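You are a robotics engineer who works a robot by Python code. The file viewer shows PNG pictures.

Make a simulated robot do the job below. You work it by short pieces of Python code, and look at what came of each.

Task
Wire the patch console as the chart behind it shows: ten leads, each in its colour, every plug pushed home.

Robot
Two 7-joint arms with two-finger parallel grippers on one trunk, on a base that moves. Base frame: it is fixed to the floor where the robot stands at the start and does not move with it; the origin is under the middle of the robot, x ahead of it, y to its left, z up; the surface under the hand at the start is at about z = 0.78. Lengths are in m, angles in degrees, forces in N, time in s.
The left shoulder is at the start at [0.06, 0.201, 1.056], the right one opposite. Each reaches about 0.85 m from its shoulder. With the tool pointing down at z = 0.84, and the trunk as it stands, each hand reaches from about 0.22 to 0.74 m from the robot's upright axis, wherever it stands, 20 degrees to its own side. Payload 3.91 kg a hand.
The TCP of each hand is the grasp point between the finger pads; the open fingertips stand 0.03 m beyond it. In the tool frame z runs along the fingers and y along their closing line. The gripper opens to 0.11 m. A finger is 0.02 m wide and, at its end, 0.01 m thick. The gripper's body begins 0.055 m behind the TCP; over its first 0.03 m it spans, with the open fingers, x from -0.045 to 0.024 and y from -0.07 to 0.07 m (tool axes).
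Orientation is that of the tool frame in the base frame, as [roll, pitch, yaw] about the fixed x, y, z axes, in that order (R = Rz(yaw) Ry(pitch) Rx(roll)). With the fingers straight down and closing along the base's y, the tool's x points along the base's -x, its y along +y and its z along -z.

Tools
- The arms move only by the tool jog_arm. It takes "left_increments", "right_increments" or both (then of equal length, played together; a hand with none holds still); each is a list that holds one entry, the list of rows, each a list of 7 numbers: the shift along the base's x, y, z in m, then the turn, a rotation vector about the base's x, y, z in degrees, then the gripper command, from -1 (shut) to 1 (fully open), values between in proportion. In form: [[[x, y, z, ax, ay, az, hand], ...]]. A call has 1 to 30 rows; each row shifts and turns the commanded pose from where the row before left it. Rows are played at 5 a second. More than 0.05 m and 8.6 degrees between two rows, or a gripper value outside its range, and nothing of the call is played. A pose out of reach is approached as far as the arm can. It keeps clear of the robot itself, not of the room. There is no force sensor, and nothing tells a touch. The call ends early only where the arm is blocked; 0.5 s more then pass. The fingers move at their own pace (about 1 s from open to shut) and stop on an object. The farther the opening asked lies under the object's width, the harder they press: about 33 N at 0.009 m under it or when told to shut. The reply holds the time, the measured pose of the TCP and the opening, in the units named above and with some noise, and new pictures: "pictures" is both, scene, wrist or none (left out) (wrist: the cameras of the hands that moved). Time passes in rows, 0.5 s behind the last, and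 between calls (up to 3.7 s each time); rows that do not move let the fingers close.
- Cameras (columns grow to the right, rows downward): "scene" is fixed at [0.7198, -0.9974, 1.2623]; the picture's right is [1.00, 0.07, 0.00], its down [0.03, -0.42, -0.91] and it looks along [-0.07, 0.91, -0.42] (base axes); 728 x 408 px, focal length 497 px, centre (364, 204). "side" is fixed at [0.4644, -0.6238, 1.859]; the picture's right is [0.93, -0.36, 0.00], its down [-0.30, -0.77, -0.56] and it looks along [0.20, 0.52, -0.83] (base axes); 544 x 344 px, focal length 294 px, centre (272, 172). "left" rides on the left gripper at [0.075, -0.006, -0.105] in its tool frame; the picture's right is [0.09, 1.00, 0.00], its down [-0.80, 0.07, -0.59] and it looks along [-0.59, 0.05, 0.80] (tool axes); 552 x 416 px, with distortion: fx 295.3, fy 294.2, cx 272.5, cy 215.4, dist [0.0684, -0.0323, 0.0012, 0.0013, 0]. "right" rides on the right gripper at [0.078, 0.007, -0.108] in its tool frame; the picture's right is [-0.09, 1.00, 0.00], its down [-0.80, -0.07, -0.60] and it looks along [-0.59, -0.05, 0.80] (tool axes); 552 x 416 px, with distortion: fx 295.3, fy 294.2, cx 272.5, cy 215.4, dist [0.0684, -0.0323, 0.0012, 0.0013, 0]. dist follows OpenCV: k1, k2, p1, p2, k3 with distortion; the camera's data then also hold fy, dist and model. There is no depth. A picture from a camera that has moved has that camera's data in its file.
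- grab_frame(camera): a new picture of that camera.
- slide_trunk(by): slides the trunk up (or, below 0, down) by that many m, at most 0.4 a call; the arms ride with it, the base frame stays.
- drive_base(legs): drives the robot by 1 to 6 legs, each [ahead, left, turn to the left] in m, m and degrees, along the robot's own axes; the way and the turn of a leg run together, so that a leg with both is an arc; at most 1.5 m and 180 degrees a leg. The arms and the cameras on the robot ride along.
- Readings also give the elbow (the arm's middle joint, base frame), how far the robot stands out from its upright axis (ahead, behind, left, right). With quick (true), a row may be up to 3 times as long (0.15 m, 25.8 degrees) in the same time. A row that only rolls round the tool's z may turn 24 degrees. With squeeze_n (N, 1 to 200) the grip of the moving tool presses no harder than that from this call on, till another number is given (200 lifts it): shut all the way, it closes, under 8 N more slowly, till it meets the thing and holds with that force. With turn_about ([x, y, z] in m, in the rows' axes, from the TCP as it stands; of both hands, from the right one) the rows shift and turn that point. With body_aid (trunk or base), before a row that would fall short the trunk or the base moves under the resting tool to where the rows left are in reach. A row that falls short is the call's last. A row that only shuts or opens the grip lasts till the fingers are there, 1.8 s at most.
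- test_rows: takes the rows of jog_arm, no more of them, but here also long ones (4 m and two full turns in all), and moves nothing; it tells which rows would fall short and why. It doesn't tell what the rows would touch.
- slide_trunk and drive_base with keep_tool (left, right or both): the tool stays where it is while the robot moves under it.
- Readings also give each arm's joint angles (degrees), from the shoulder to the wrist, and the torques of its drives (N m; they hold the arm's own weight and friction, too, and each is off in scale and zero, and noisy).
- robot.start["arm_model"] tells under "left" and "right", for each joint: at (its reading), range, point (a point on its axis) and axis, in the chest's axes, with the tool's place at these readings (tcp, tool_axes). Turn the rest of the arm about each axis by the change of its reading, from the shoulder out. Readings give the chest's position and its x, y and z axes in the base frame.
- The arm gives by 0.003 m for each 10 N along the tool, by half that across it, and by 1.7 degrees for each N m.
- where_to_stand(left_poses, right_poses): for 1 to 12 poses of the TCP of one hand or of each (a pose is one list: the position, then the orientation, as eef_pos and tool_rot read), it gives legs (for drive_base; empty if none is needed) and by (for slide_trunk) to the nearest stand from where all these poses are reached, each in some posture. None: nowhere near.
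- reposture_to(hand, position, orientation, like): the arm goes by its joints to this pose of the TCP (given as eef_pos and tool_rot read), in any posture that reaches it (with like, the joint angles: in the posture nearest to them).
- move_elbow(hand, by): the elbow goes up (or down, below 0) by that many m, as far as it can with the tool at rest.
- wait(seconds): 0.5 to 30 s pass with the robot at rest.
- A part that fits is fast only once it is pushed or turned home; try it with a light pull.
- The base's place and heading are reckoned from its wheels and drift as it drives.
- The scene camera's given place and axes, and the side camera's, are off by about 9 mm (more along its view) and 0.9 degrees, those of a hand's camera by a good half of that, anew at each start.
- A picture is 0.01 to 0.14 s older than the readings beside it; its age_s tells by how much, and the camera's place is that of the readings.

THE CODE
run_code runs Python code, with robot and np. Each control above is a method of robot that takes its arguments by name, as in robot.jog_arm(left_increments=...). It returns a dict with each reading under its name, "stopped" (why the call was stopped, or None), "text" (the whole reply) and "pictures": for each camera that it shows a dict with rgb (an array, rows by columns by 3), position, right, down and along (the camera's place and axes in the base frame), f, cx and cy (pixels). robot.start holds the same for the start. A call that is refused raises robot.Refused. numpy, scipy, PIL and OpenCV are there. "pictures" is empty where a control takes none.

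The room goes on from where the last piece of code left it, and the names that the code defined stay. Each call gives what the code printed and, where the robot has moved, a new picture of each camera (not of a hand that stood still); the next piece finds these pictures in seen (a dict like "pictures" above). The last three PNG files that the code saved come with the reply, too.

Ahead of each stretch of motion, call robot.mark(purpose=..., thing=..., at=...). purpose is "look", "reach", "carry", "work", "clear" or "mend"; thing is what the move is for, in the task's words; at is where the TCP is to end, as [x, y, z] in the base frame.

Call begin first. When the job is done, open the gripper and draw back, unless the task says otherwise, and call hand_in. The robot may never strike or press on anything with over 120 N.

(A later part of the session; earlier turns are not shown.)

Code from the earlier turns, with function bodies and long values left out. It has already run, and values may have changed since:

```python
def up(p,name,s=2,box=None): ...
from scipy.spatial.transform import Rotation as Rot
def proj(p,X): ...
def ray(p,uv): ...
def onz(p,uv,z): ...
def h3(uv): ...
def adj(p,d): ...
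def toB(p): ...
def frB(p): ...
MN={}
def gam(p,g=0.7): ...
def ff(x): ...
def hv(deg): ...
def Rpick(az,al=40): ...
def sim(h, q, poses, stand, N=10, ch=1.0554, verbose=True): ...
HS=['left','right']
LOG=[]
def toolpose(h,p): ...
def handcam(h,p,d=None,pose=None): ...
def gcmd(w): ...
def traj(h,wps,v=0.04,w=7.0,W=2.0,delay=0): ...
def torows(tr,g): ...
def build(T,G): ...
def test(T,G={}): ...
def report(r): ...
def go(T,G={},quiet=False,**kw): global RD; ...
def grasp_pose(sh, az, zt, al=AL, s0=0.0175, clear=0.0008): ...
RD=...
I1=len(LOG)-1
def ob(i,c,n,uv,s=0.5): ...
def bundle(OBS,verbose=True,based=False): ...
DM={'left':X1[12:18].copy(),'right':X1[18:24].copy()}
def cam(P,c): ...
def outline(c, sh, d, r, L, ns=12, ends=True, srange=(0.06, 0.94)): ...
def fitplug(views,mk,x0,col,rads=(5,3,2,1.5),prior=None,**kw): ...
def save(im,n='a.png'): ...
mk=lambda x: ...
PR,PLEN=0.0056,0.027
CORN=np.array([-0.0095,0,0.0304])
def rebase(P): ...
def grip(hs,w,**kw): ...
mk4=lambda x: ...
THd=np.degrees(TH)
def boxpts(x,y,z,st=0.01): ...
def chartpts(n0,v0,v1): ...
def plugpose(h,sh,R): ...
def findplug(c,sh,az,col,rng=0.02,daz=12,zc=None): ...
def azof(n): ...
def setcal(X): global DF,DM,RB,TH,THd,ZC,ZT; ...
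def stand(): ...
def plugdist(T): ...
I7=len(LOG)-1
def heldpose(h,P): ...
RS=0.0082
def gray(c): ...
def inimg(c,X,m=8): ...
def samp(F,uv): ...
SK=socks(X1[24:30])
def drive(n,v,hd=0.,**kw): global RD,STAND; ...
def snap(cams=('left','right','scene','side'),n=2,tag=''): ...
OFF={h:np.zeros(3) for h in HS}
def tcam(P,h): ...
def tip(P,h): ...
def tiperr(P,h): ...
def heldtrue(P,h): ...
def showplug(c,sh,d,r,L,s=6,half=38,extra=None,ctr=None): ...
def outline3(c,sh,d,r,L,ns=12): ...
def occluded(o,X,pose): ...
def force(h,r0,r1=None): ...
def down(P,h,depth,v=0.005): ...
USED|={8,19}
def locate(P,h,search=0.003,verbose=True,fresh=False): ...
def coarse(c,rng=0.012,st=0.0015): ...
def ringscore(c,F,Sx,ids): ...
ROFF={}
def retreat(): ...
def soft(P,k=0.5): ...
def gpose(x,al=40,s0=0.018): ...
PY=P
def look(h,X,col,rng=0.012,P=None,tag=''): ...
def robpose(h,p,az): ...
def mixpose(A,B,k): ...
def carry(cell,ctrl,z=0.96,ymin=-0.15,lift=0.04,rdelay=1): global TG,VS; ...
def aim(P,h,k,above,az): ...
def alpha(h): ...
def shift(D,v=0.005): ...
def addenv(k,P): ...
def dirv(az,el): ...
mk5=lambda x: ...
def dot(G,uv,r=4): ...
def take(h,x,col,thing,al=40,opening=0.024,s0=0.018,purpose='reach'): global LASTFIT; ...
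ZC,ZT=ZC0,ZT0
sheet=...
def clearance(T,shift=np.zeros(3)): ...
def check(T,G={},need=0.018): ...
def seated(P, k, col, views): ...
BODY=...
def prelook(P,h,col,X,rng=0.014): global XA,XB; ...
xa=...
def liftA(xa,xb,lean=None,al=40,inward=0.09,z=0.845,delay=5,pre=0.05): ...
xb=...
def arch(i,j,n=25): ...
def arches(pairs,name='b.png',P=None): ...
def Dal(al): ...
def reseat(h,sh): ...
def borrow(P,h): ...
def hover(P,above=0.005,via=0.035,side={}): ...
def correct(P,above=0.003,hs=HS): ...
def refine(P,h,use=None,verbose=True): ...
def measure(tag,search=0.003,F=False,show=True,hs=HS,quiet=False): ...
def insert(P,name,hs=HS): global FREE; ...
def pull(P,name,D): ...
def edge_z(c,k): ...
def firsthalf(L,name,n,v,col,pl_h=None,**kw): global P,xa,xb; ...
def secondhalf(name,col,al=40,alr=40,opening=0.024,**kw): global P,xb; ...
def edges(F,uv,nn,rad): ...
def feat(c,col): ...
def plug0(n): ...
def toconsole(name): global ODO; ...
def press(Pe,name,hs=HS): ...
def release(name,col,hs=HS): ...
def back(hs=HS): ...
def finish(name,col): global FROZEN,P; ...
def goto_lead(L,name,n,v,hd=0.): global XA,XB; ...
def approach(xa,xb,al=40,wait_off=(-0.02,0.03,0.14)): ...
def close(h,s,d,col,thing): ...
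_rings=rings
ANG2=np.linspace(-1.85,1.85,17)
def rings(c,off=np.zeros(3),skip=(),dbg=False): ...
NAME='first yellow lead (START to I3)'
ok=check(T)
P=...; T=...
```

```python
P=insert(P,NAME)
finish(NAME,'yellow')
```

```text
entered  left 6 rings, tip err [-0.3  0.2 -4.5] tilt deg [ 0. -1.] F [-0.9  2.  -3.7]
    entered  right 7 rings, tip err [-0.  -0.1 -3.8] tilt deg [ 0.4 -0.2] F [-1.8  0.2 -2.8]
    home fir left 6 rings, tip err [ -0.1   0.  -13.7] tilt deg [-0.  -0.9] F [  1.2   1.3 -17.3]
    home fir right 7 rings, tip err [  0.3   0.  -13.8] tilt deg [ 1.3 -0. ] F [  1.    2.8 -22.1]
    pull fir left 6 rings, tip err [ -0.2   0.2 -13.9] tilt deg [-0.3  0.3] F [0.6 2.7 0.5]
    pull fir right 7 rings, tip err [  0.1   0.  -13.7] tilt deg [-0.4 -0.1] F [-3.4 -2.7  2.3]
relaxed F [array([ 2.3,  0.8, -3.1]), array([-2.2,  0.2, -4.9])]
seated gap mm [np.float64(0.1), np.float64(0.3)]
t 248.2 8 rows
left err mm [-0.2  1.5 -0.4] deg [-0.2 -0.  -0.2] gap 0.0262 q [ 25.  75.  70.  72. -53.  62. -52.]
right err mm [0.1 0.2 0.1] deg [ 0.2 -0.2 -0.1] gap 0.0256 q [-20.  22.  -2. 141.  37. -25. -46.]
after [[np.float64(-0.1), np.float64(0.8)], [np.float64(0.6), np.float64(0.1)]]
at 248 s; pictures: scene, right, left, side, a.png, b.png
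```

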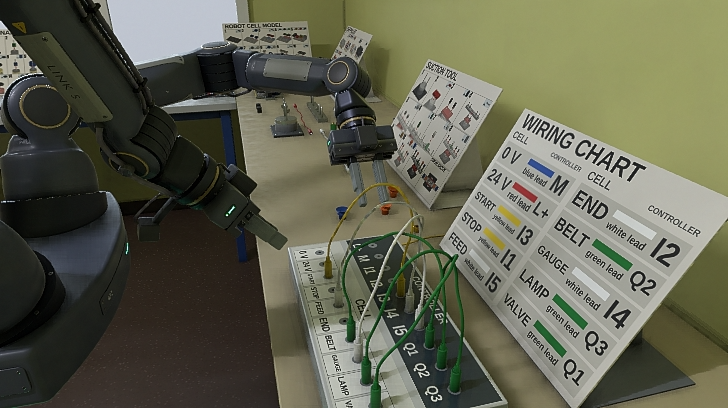

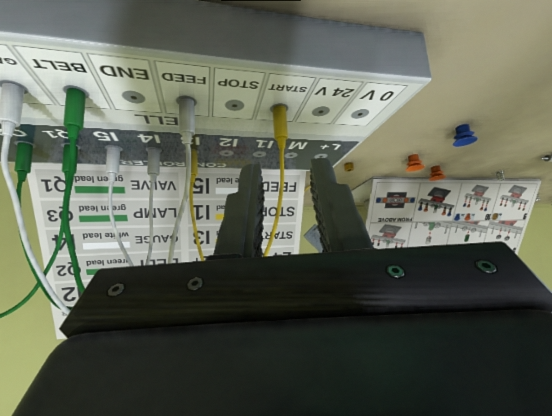

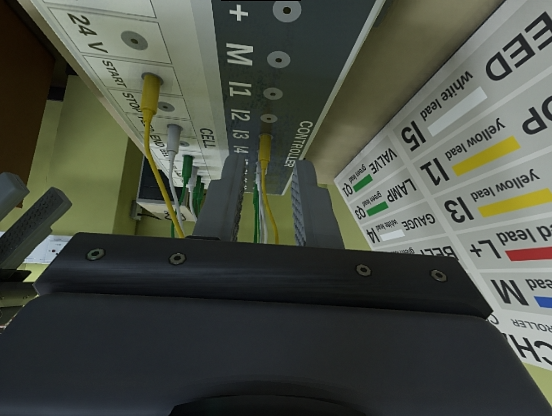

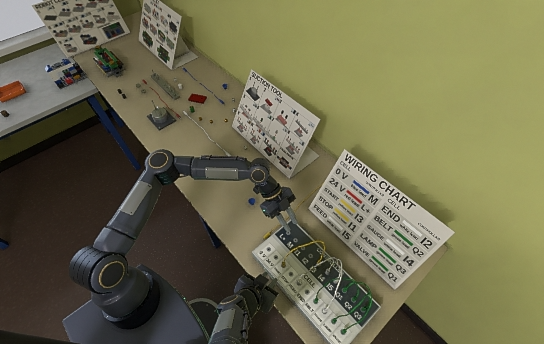

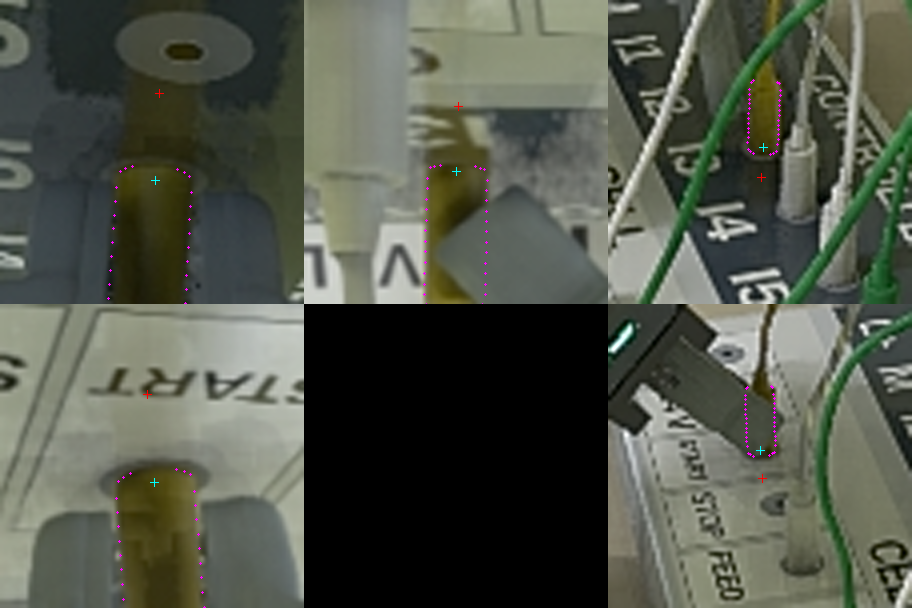

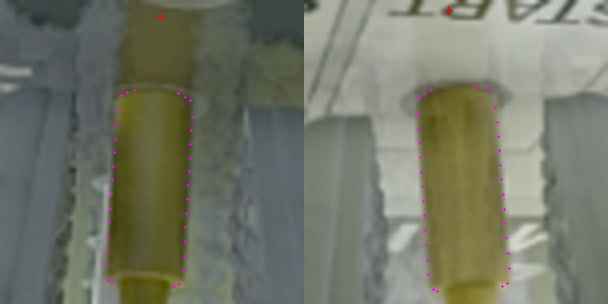

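```python
ODO=(OFF['left']+OFF['right'])/2*[1,1,0]
firsthalf('W3','third white lead',0.03,0.18,'white',wait_off=(-0.03,0.03,0.15))
```

```text
leg [ 0.067  0.632 -0.734] t 251.9 stopped None at [0.0251 0.1854 0.    ] 0.63
left err mm [ 3.2  3.6 -0.1] deg [-0.2 -0.2  0.3] gap 0.0262 q [ 25.  75.  70.  72. -53.  62. -52.]
right err mm [ 3.5  1.5 -0.5] deg [ 0.1 -0.1  0.3] gap 0.0256 q [-20.  22.  -2. 141.  37. -25. -45.]
{'hands': (0.096, 18)}
19 rows: every row is in reach
t 256.2 19 rows
left err mm [-1.5  2.4  2. ] deg [0.1 0.1 0. ] gap 0.0262 q [ 28.  55.  58.  74. -63.  85. -58.]
right err mm [1.4 0.9 0.7] deg [-0.   0.1 -0.2] gap 0.0256 q [-44.  97. -73.  53.  12.  76. -76.]
right plug [  0.5722   0.2291 -69.8022   0.0059   0.0264] rms 0.11 moved mm [-7.   1.3]
left plug [  0.4344   0.6037 110.7817   0.0058   0.0272] rms 0.09 moved mm [-1.5  2.5]
at 256 s; pictures: scene, right, left, side, a.png
```

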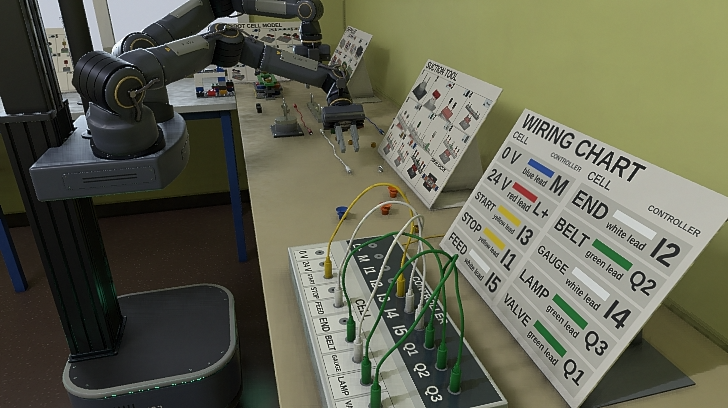

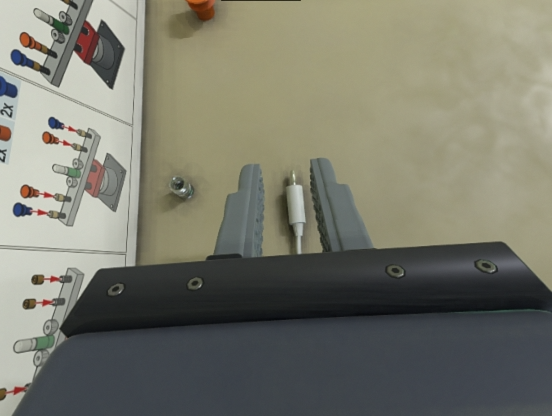

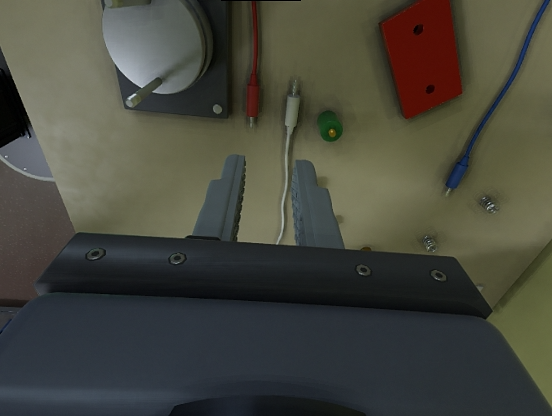

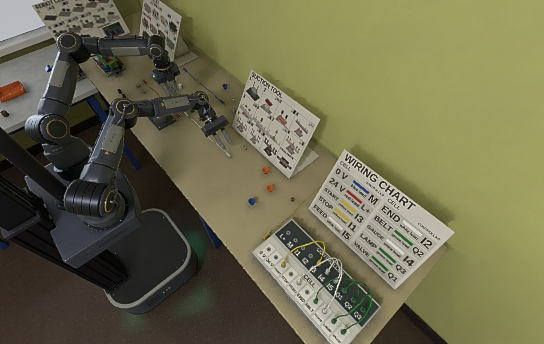

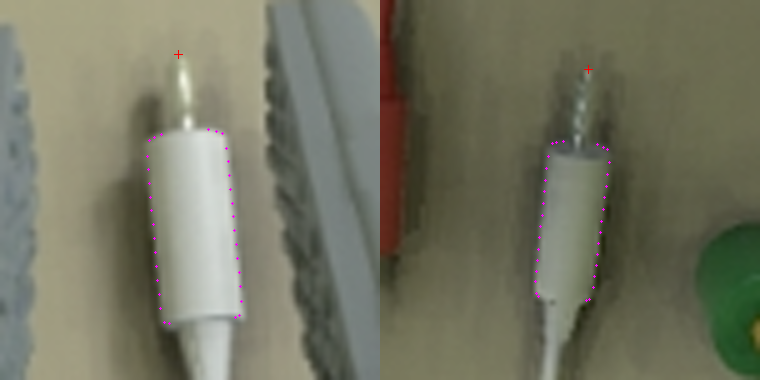

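```python
print(toB(RD['right_elbow']))
xb=xb.copy(); xb[:2]-=hv(xb[2])[:2]*0.03
secondhalf('third white lead','white',inward=0.055)
c=cam(P,'left'); print('spacer base',toB(onz(c,(0,0),ZT)))
```

```text
[0.3251 0.2249 1.0975]
right before closing: ahead of corner 17.5, above corner 5.9, side -0.6 mm, daz 0.4, size 5.9 x 27.3, rms 0.11
gap 0.0107
seat [ 6.3 -0.  40.1]
{'r-bench': (0.037, 0), 'hands': (0.083, 16), 'l-spacer': (0.026, 16)}
16 rows: every row is in reach
t 263.0 16 rows
left err mm [ 0.2 -1.3  1.7] deg [-0.1 -0.1  0.1] gap 0.0262 q [ -3.  78.  30.  59. -90. 103. -40.]
right err mm [ 1.5 -1.7 -0.3] deg [0.2 0.  0.1] gap 0.0107 q [ -12.   57.  -33.   80.   59.   59. -123.]
left plug [  0.4443   0.5774 109.6838   0.0059   0.0268] rms 0.11 moved mm [-0.1  1.9]
{'l-bench': (0.037, 0), 'l-spacer': (0.004, 0), 'hands': (0.079, 0)}
spacer base [0.3798 0.5311 0.7817]
at 263 s; pictures: scene, right, left, side, a.png
```

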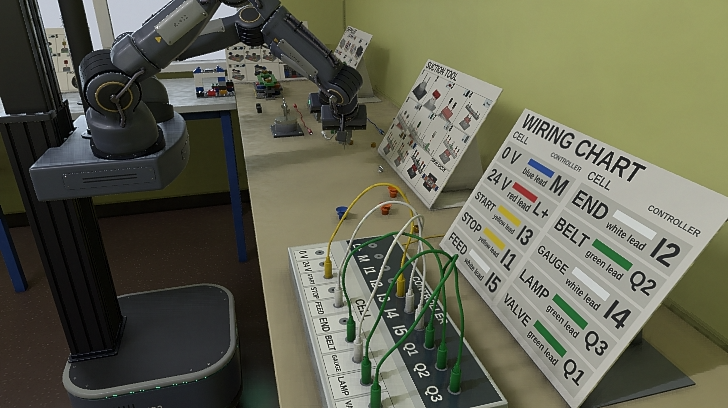

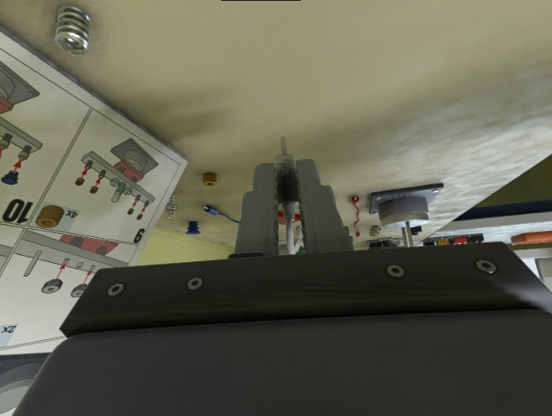

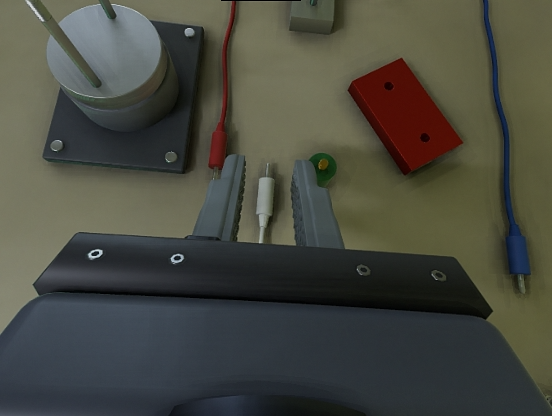

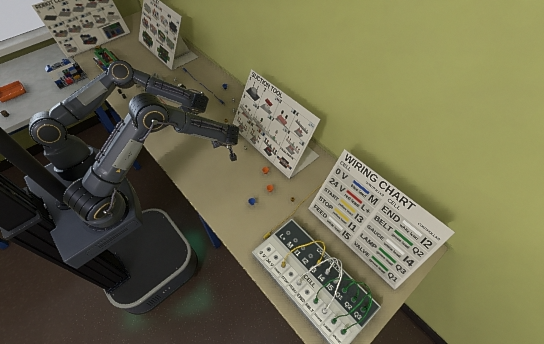

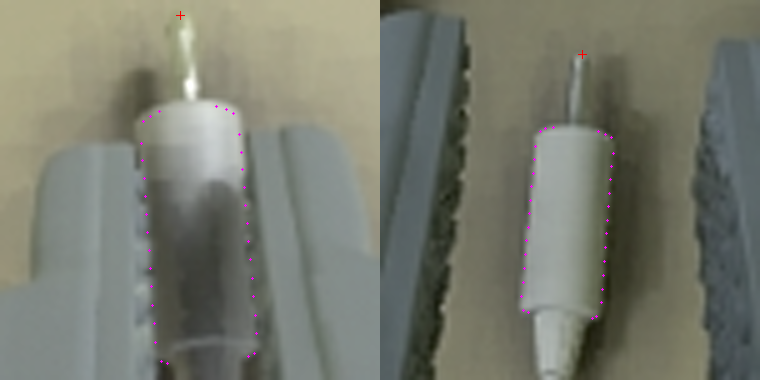

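```python
sp=onz(c,(323,166),0.808); gp,gR=gpose(xb); print('spacer from plug shoulder (along, side) mm',((sp[:2]-xb[:2])@np.array([hv(xb[2])[:2],hv(xb[2]+90)[:2]]).T*1e3).round(1))
reseat('right',(6.7,0,40.5))
im=take('left',xb,'white','left plug of the third white lead',opening=0.021)
NAME='third white lead (END to I2)'
T=carry(5,3,z=1.04,ymin=-0.17,lift=0.055); ok=check(T,need=0.002); plugdist(T); print(VS); save([im])
```

```text
spacer from plug shoulder (along, side) mm [  6.3 -38.2]
left before closing: ahead of corner 16.1, above corner 6.5, side -0.5 mm, daz 0.0, size 6.0 x 26.9, rms 0.12
gap 0.0101
seat [ 5.8 -0.  38.6]
{'l-bench': (0.037, 0), 'l-spacer': (0.004, 0), 'hands': (0.079, 0)}
18 rows: every row is in reach
cable span [0.29 0.29 0.28 0.28 0.28 0.27 0.26 0.24 0.23 0.23 0.22 0.21 0.21 0.19 0.18 0.16 0.15 0.15 0.15]
-0.46383608537263765
at 266 s; pictures: scene, left, side, a.png
```

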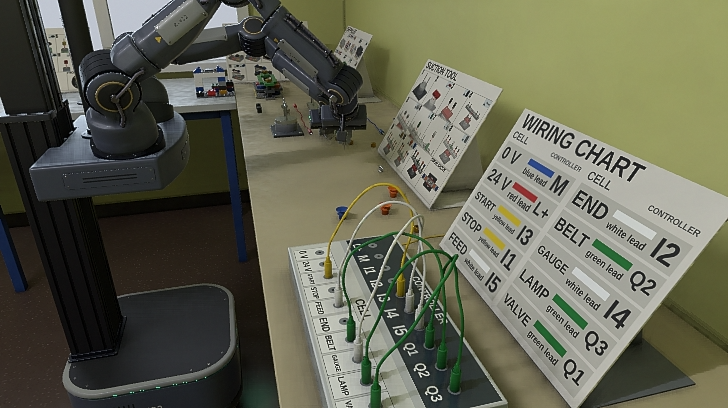

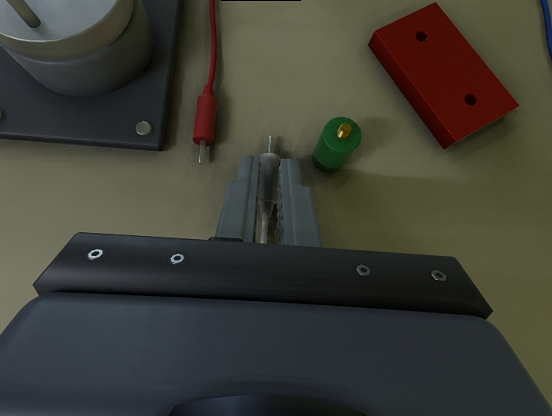

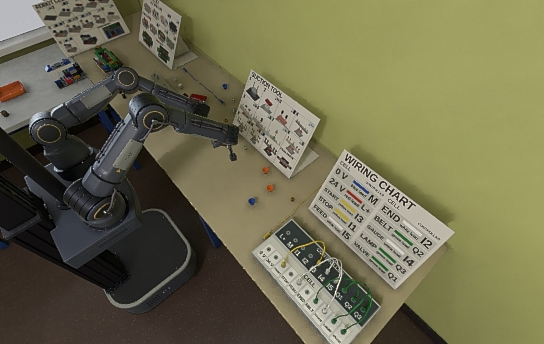

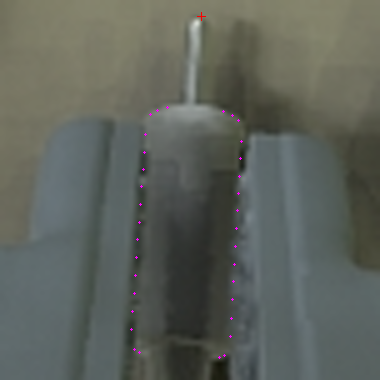

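```python
def borrow(P,h):
    g=HS[1-HS.index(h)]; sg={'right':1,'left':-1}[g]; tg,Rg=toolpose(g,P[g]); t,R=toolpose(h,P[h]); yaw=ROFF[g][2]+sg*np.radians(0.35)
    ROFF[h]=np.array([0,0,yaw]); OFF[h]=OFF[g]*[1,1,0]+np.cross([0,0,yaw],t-tg)+sg*frB([-0.0028,-0.002,0])+[0,0,{'left':0.0017,'right':-0.0005}[h]]
    P['true_'+h]=(t+OFF[h],Rot.from_rotvec(ROFF[h]).as_matrix()@R)
reseat('left',(4.9,0,40.3))
robot.mark(purpose='carry',thing=NAME,at=list(map(float,T['left'][-1][0])))
go(T); P=toconsole(NAME); sheet(P,s=4); arches([(4,16),(7,15),(2,14),(6,18)],P=P)
```

```text
t 269.7 18 rows
left err mm [-1.9 -1.1  2.4] deg [-0.2  0.1  0.2] gap 0.0101 q [ 11.  66.  73.  60. -48.  74. -45.]
right err mm [3.6 1.  1.4] deg [-0.1 -0.  -0.2] gap 0.0107 q [-85.  25. -89. 119.  40.  26. -50.]
leg [-0.068 -0.645 -0.634] t 273.4 stopped None at [-0.0407 -0.4647  0.    ] 0.03
left err mm [ 1.9 -0.2  0.5] deg [-0.2  0.1 -0.1] gap 0.0101 q [ 11.  66.  73.  60. -48.  74. -45.]
right err mm [4.5 1.3 0.9] deg [-0.  -0.  -0.4] gap 0.0107 q [-85.  25. -89. 119.  40.  26. -50.]
left [15] rms px 0.0 shift mm [-2.7 -2.5 -0. ] deg [ 0.    0.   -0.03] sd [2.1 2.  1.5]
right [10, 11, 12, 13, 14, 15] rms px 0.02 shift mm [-0.4 -1.  -2.6] deg [-0.06  0.07 -0.75] sd [1.4 0.9 0.9]
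left tip [ -2.6  29.4 202.2]
right tip [ -8.6  10.4 199.7]
at 273 s; pictures: scene, right, left, side, a.png, b.png
```

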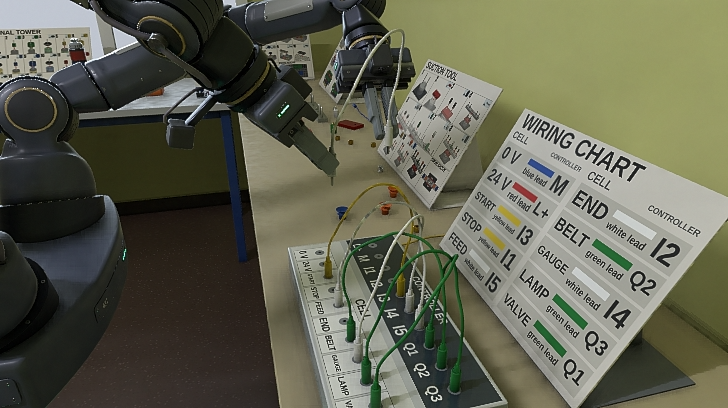

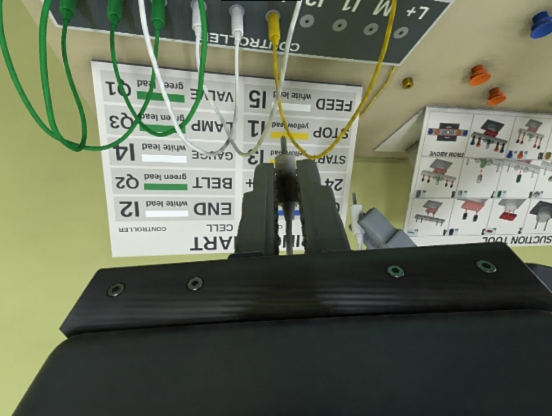

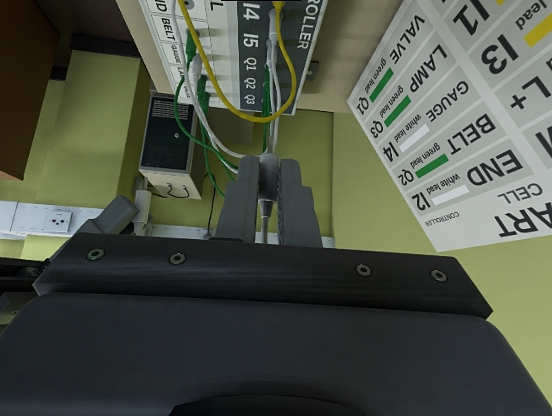

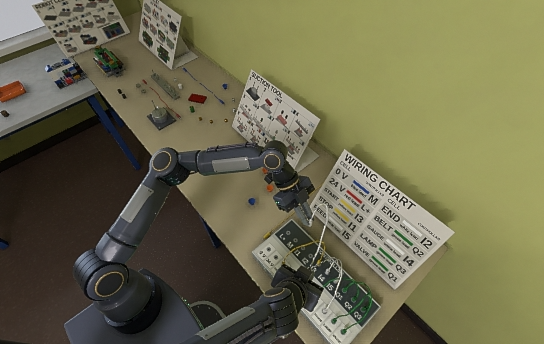

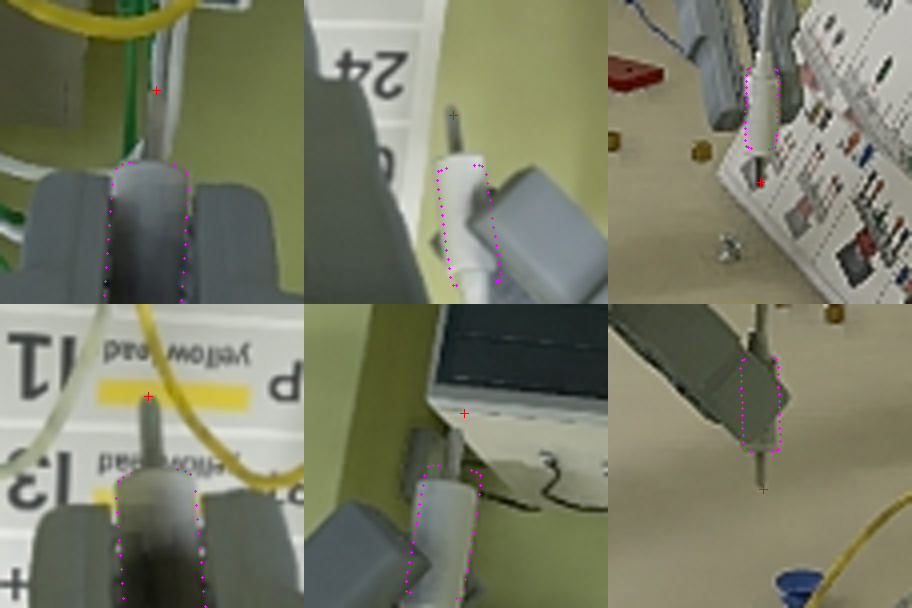

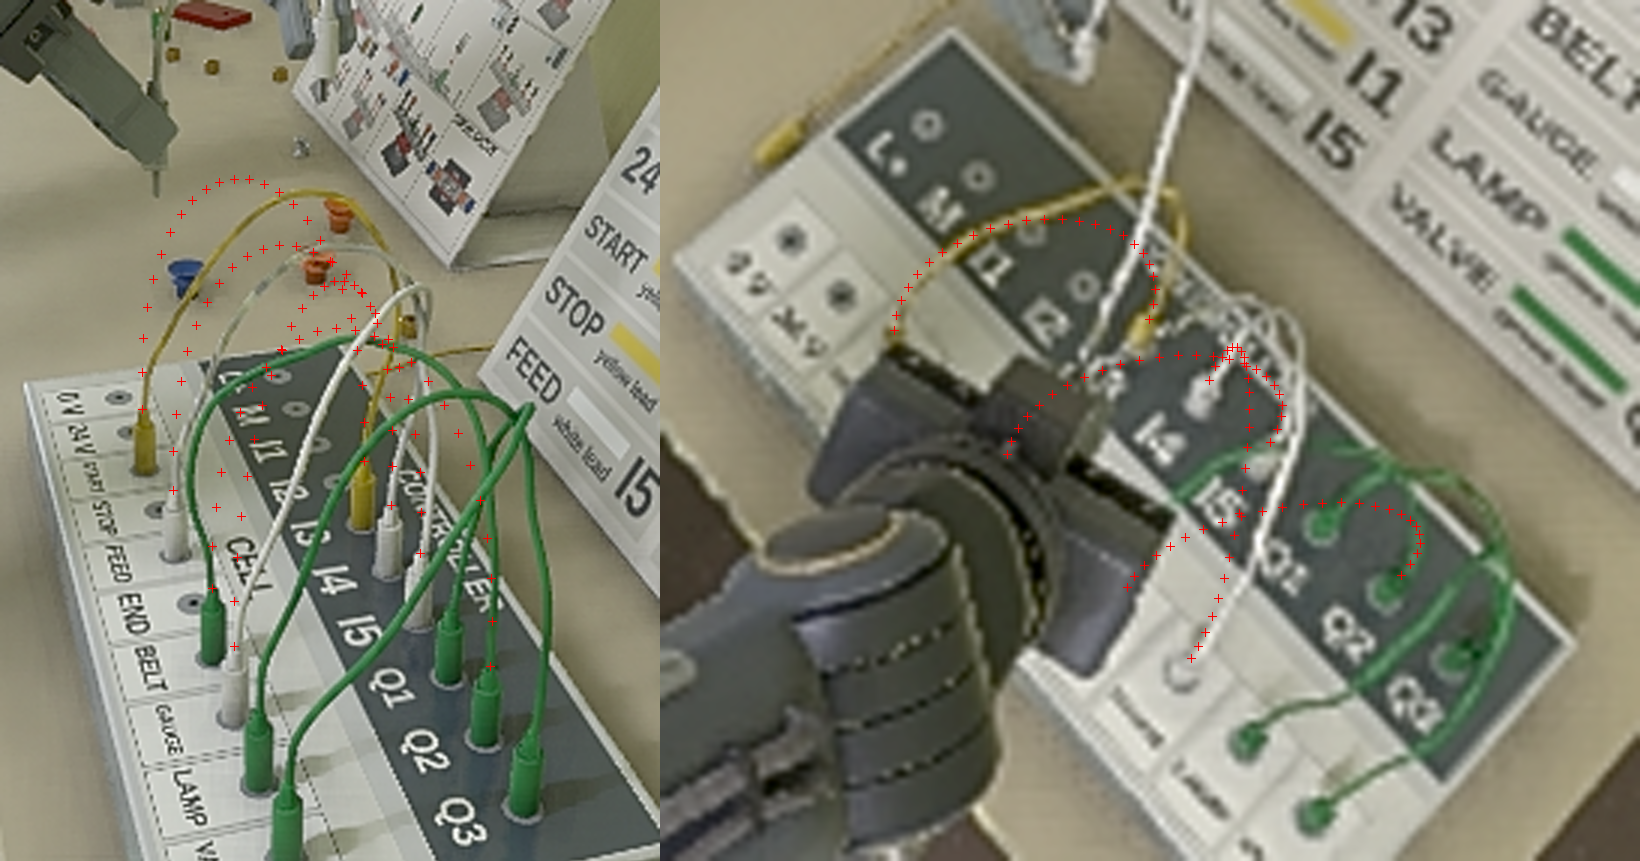

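```python
t,R=P['true_left']; P['true_left']=(t-[0,0,0.002],R)
T=hover(P,0.007,side={'left':(0.003,0.055,0),'right':(-0.03,0,0)})
if check(T):
    robot.mark(purpose='carry',thing=NAME,at=list(map(float,T['left'][-1][0])))
    go(T)
    P=snap(tag='hover W3',n=3)
    for h in HS: locate(P,h,0.006,fresh=True)
    for h in HS: print(tiperr(P,h).round(1),np.degrees(toB(heldtrue(P,h)[1])[:2]).round(1))
    sheet(P,s=6,half=32)
```

```text
{'hands': (0.097, 10)}
11 rows: every row is in reach
t 276.6 11 rows
left err mm [-0.2 -0.9  0.6] deg [-0.2  0.2  0.1] gap 0.0101 q [ 15.  82.  64.  67. -56.  55. -48.]
right err mm [ 0.9 -0.4  0.9] deg [-0.2  0.1 -0.1] gap 0.0107 q [ 19.  33.  18. 127.  29. -20. -63.]
left [3, 5, 12, 13, 2, 4, 14] rms px 0.06 shift mm [-2.3 -3.7  0.7] deg [ 0.21 -0.13 -0.52] sd [0.1 0.1 0.1]
right [0, 1, 3, 5, 10, 11, 12, 13, 2, 4, 6, 7, 8] rms px 0.12 shift mm [-0.9 -0.4 -1.2] deg [-0.33 -0.05 -0.95] sd [0.1 0.1 0.1]
[-1.   0.2  8.5] [-0.2  0. ]
[-1.3  0.5 10.5] [-0.1 -0.2]
at 277 s; pictures: scene, right, left, side, a.png
```

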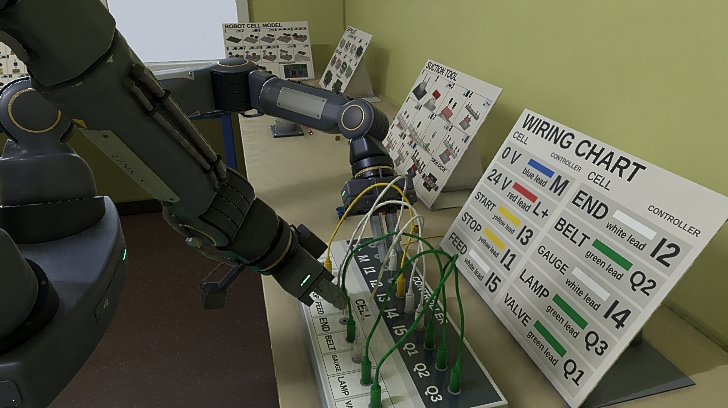

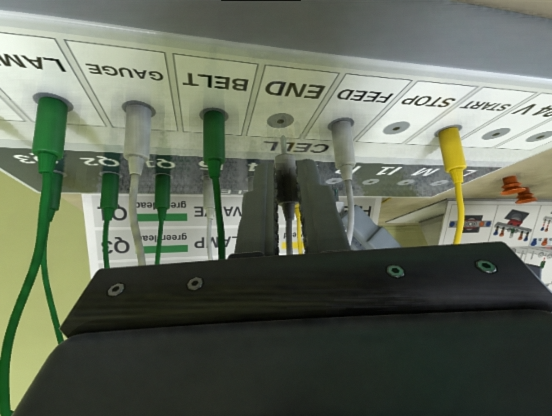

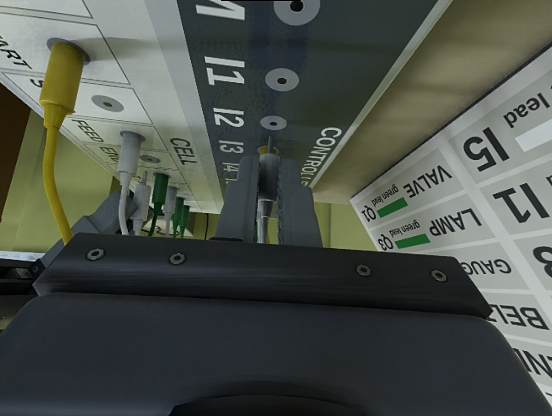

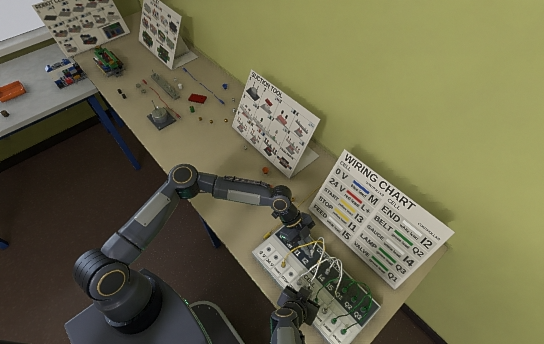

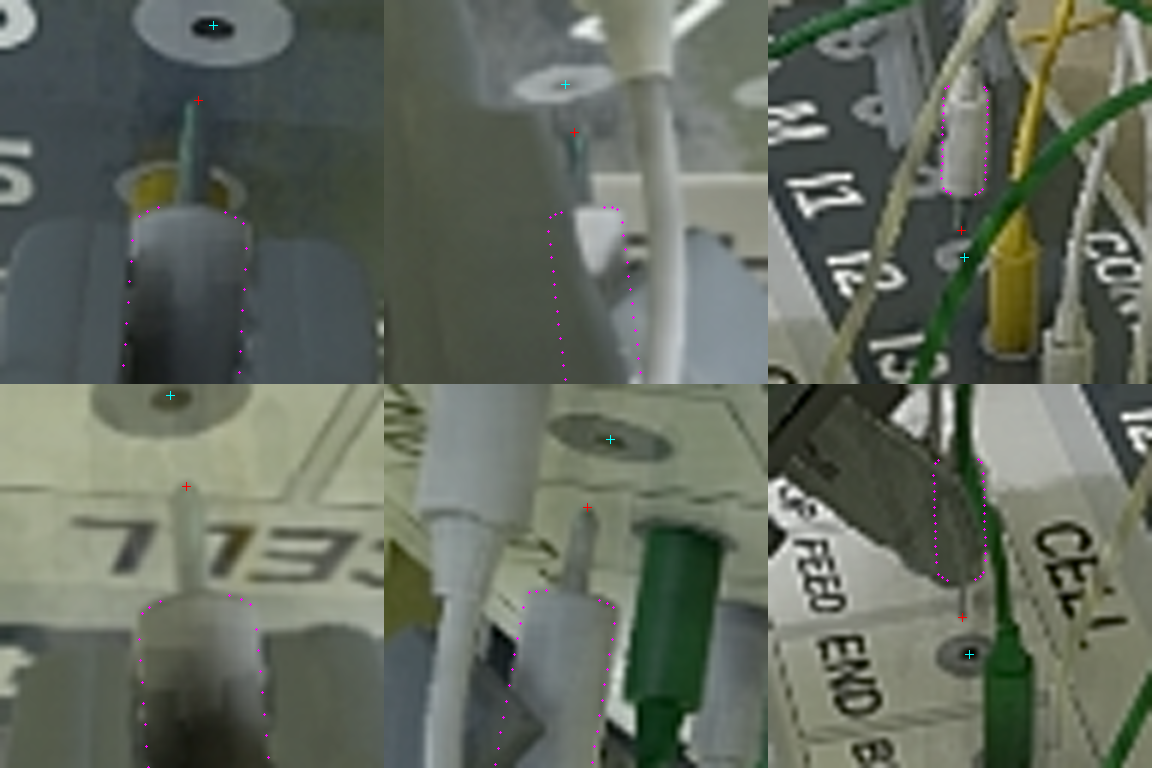

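```python
P=insert(P,NAME)
finish(NAME,'any')
```

```text
entered  left 6 rings, tip err [-0.  -0.  -5.6] tilt deg [-0.1 -0.1] F [ 0.7 -0.6 -3.5]
    entered  right 10 rings, tip err [-0.1  0.  -7.1] tilt deg [-0.1 -0.2] F [ 0.3 -0.4 -0.2]
    home thi left 5 rings, tip err [  0.1  -0.2 -13.9] tilt deg [ 0.1 -0.8] F [  1.4  -0.7 -15.8]
    home thi right 8 rings, tip err [  0.    0.  -13.6] tilt deg [ 0.7 -0.2] F [  2.3   1.4 -14.3]
    pull thi left 6 rings, tip err [  0.1  -0.  -13.8] tilt deg [-0.   0.5] F [ 0.5 -0.4  5.2]
    pull thi right 9 rings, tip err [ -0.1   0.  -13.5] tilt deg [-0.4 -0.1] F [-1.7 -2.6  6.3]
relaxed F [array([ 3.1, -2.8,  0.8]), array([ 1.9, -0.6,  2.1])]
seated gap mm [np.float64(0.8), np.float64(0.3)]
t 284.8 8 rows
left err mm [-0.9 -1.9 -0.9] deg [ 0.1 -0.3 -0. ] gap 0.026 q [ 30.  72.  71.  74. -51.  64. -56.]
right err mm [ 3.1 -1.6  0.6] deg [-0.  -0.3 -0.2] gap 0.0254 q [ 24.  13.  20. 139.  26. -12. -58.]
after [[np.float64(0.6), np.float64(0.3)], [np.float64(0.3), np.float64(-2.0)]]
at 285 s; pictures: scene, right, left, side, a.png, b.png
```

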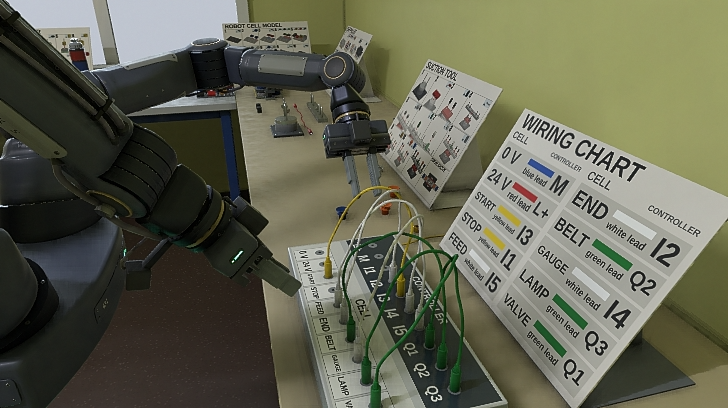

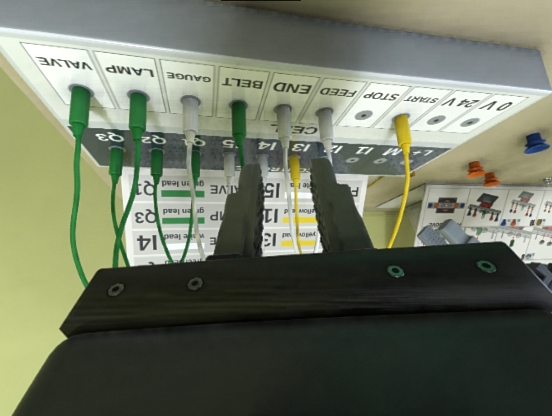

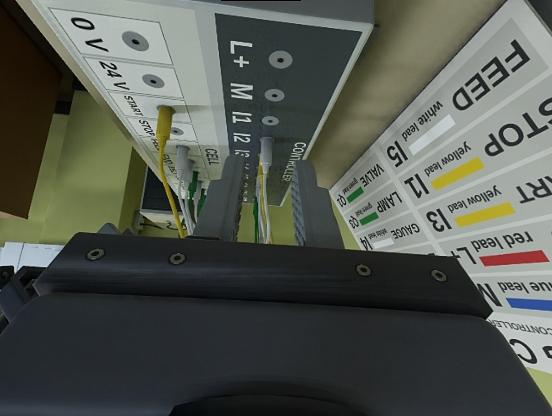

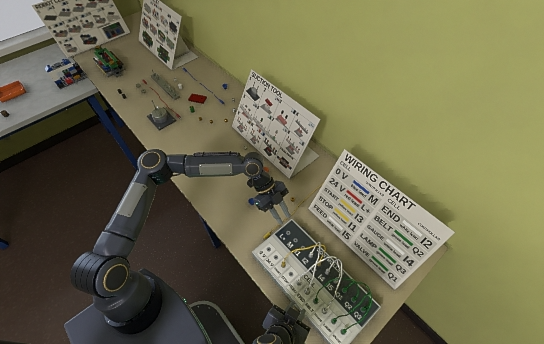

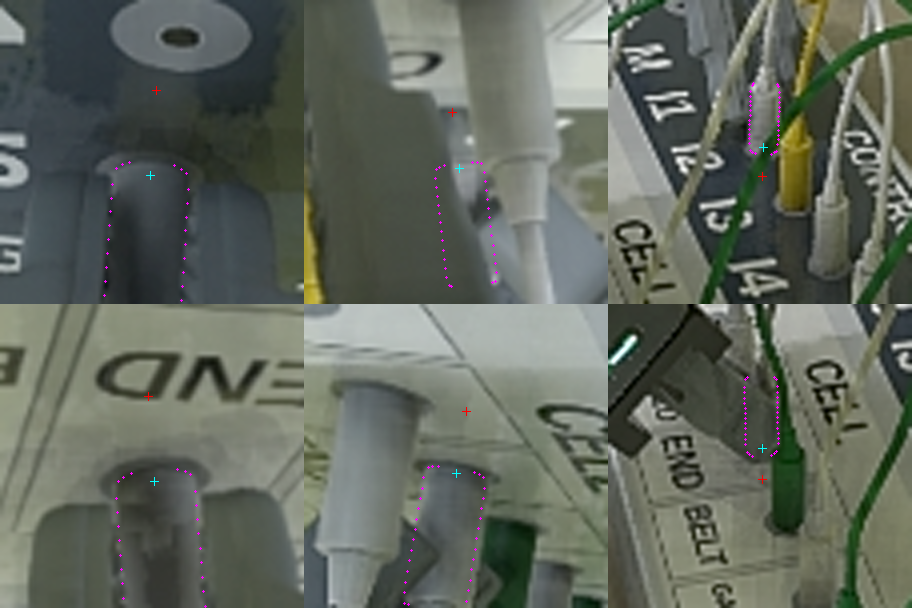

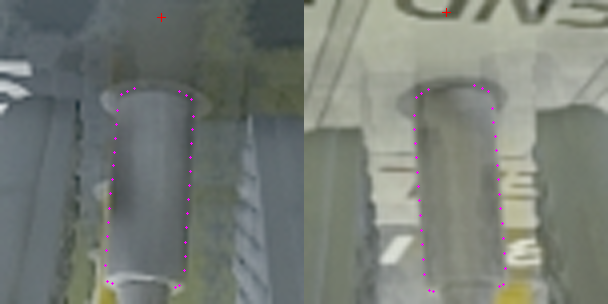

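```python
ODO=(OFF['left']+OFF['right'])/2*[1,1,0]
c=cam(LOG[I1],'right'); y,e=findplug(c,plug0('Y2a')+np.r_[ODO[:2],0],202.5,'yellow',0.006); Y2A=y[:3]; print('plug shoulder',toB(np.r_[y[:2],ZC]),y[2]-THd)
print('console foot',toB(onz(c,h3([(530,63),(880,83),(1225,103)]),ZT)),'chart corner',toB(onz(c,h3((208,40)),ZT)),'nut',toB(onz(c,h3((203,262)),ZT)))
print('cable',toB(onz(c,h3([(790,146),(600,149),(380,129),(190,152),(0,144)]),ZT+.002)))
c7=cam(LOG[I7],'left'); print('foot2',toB(onz(c7,[(228,67),(400,53)],ZT)),'top',toB(onz(c7,[(224,98),(405,88)],SK[0,2])))
cy=cam(PY,'right'); up(gam(cy),'a.png',8,(0,130,130,215))
Pq=[q for q in LOG if q['tag']=='at console third white lead (END to I2)'][-1]; up(gam(Pq['right']),'b.png',6,(340,0,552,150))
print(toB(stand()[0]),RD['stands out'])
```

```text
plug shoulder [ 0.4817 -0.3844  0.7873] 182.634650762284
console foot [[ 0.5998 -0.4071  0.7817]
 [ 0.4996 -0.4084  0.7817]
 [ 0.4086 -0.4078  0.7817]] chart corner [ 0.6983 -0.4066  0.7817] nut [ 0.6774 -0.3342  0.7817]
cable [[ 0.5209 -0.3849  0.7837]
 [ 0.573  -0.3793  0.7837]
 [ 0.6367 -0.3796  0.7837]
 [ 0.6898 -0.3668  0.7837]
 [ 0.7483 -0.3644  0.7837]]
foot2 [[ 0.4094 -0.4082  0.7817]
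 [ 0.6004 -0.4095  0.7817]] top [[ 0.4102 -0.4038  0.8261]
 [ 0.6035 -0.4068  0.8261]]
[-0.0407 -0.4646  0.    ] [0.642, 0.287, 0.462, 0.414]
at 285 s; pictures: a.png, b.png
```

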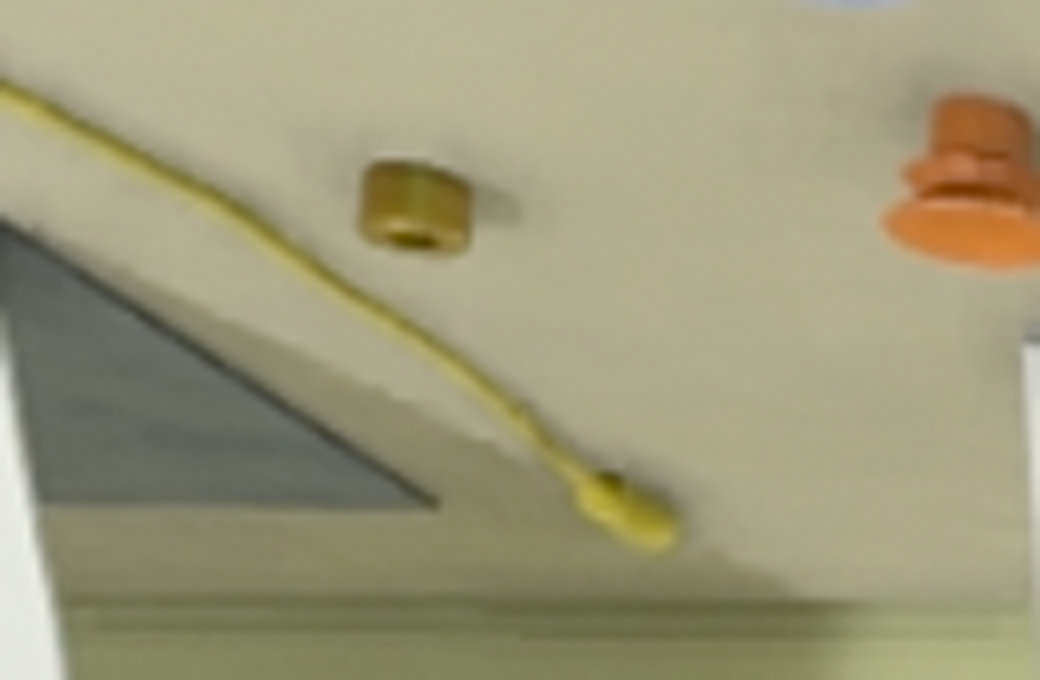

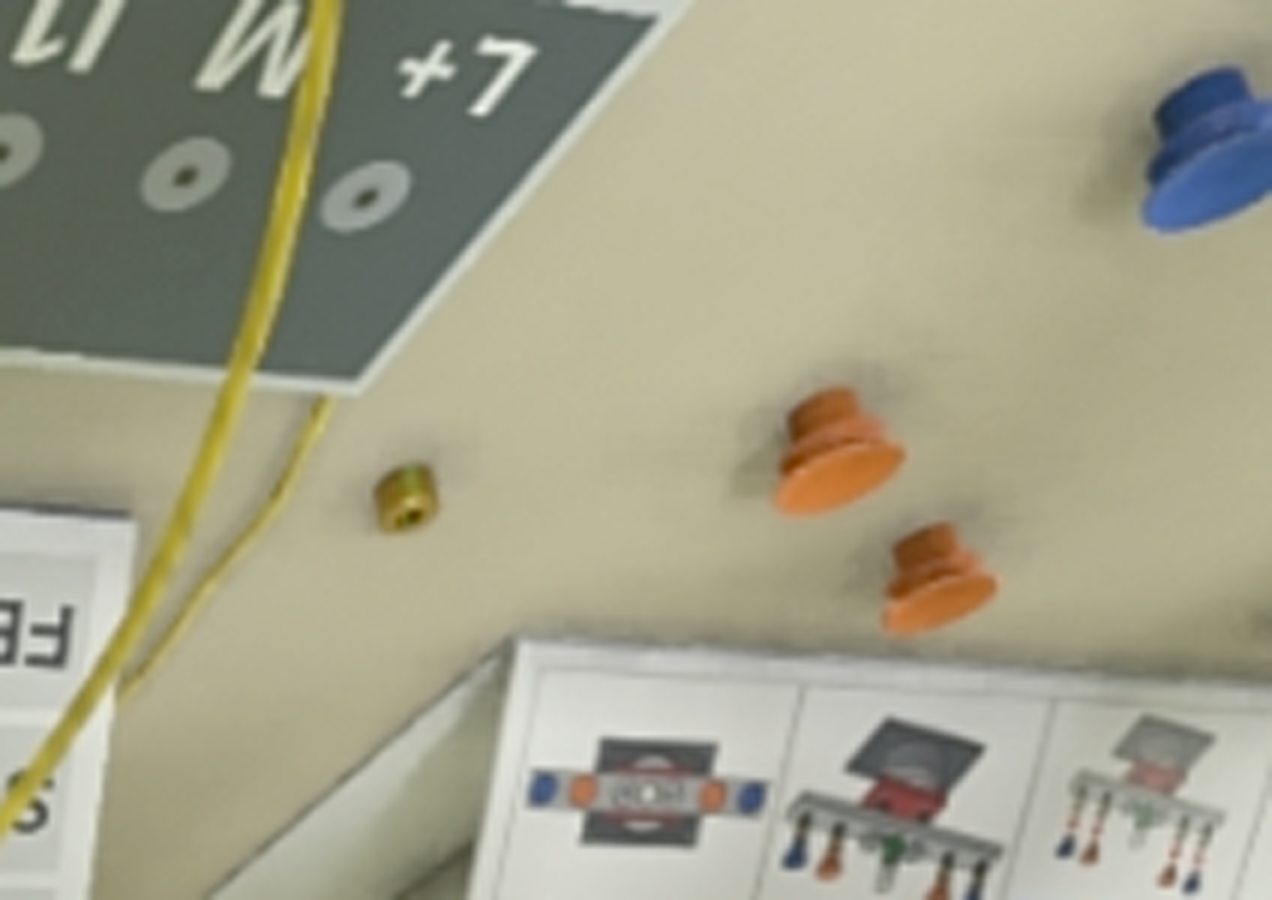

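```python
m=adj(MN['right'],DM['right'])
def onx(uv,x):
    d=ray(m,uv); return m['position']+d*((x-m['position'][0])/d[...,0])[...,None]
print('gap/2',0.0306/2); print((onx(h3([(765,493),(705,520),(700,575),(668,587),(625,760),(947,477),(1008,495),(1025,545),(1058,553),(1142,742)]),0.0098)*1e3).round(1))
def fingers(g):
    return np.concatenate([boxpts((-.0097,.0097),sorted((s*(g/2),s*(g/2+.0098))),(.012,.0304),.002) for s in(1,-1)]+[boxpts((-.0105,.0105),sorted((s*(g/2),s*(g/2+.0165))),(-.055,.013),.002) for s in(1,-1)])
def boxdist(Pb,lo,hi):
    d=np.maximum(np.array(lo)-Pb,Pb-np.array(hi)); return np.linalg.norm(np.maximum(d,0),axis=1)+np.minimum(d.max(1),0)
def tight(x,al,yaw,roll,c,g,s0=0.019,zc=None):
    # plug x=(x,y,az); hand yawed and rolled away from the console; the console-side pad stands c from the plug
    d=hv(x[2]+yaw); R=Rot.from_rotvec(d*np.radians(roll)).as_matrix()@Rpick(x[2]+yaw,al)
    ctr=np.r_[x[:2],ZC]-hv(x[2])*s0; side=np.sign(R[:,1]@frB([0,1,0])); u=R@[np.cos(np.radians(al)),0,-np.sin(np.radians(al))]
    t=ctr-R@CORN+R[:,1]*side*(g/2-PR-c)
    t=t-u*((fingers(g)@R.T+t)[:,2].min()-ZT-(-0.0003))/u[2]
    return t,R,(ctr-(t+R@CORN))@u
for al,yaw,roll,c,g in [(45,0,0,.0018,.018),(45,8,6,.0018,.018),(45,8,10,.0018,.018),(45,12,4,.002,.018),(45,15,0,.0022,.019),(50,12,4,.002,.018),(50,15,0,.0022,.019),(50,20,0,.0026,.02)]:
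    t,R,ha=tight(Y2A,al,yaw,roll,c,g); F=toB(fingers(g)@R.T+t); Bd=toB(BODY@R.T+t)
    W=fingers(g)@R.T+t-np.r_[Y2A[:2],ZC]; s=W@hv(Y2A[2]); rad=np.linalg.norm(W-s[:,None]*hv(Y2A[2]),axis=1); pc=(rad-PR)[(s<0)&(s>-PLEN)].min()
    print((al,yaw,roll),'lean',toB(-R[:,2]).round(2),'finger-console %.1f body-console %.1f plug %.1f depth %.1f'%(boxdist(F,(.405,-.83,.7),(.604,-.4078,.8262)).min()*1e3,boxdist(Bd,(.405,-.83,.7),(.604,-.4078,.8262)).min()*1e3,pc*1e3,ha*1e3))
```

```text
gap/2 0.0153
[[  9.8 -16.2  29.6]
 [  9.8 -26.3  21.3]
 [  9.8 -25.3   3.1]
 [  9.8 -30.    0.3]
 [  9.8 -30.  -38. ]
 [  9.8  16.4  29.5]
 [  9.8  25.5  20.6]
 [  9.8  25.2   3.8]
 [  9.8  29.5   0.7]
 [  9.8  29.6 -41.2]]
(45, 0, 0) lean [0.71 0.03 0.71] finger-console 0.3 body-console 5.5 plug 1.8 depth 5.8
(45, 8, 6) lean [0.68 0.2  0.7 ] finger-console 2.9 body-console 12.2 plug 1.2 depth 3.6
(45, 8, 10) lean [0.67 0.25 0.7 ] finger-console 4.9 body-console 16.7 plug 1.4 depth 2.3
(45, 12, 4) lean [0.67 0.23 0.71] finger-console 2.0 body-console 10.2 plug 0.8 depth 4.4
(45, 15, 0) lean [0.67 0.21 0.71] finger-console 0.6 body-console 5.5 plug 0.6 depth 5.8
(50, 12, 4) lean [0.61 0.21 0.76] finger-console 1.4 body-console 16.1 plug 0.9 depth 4.4
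(50, 15, 0) lean [0.61 0.19 0.77] finger-console -0.1 body-console 11.5 plug 0.5 depth 5.8
(50, 20, 0) lean [0.59 0.25 0.77] finger-console -0.1 body-console 11.5 plug 0.4 depth 5.8
at 285 s; pictures: none, as the robot has not moved
```

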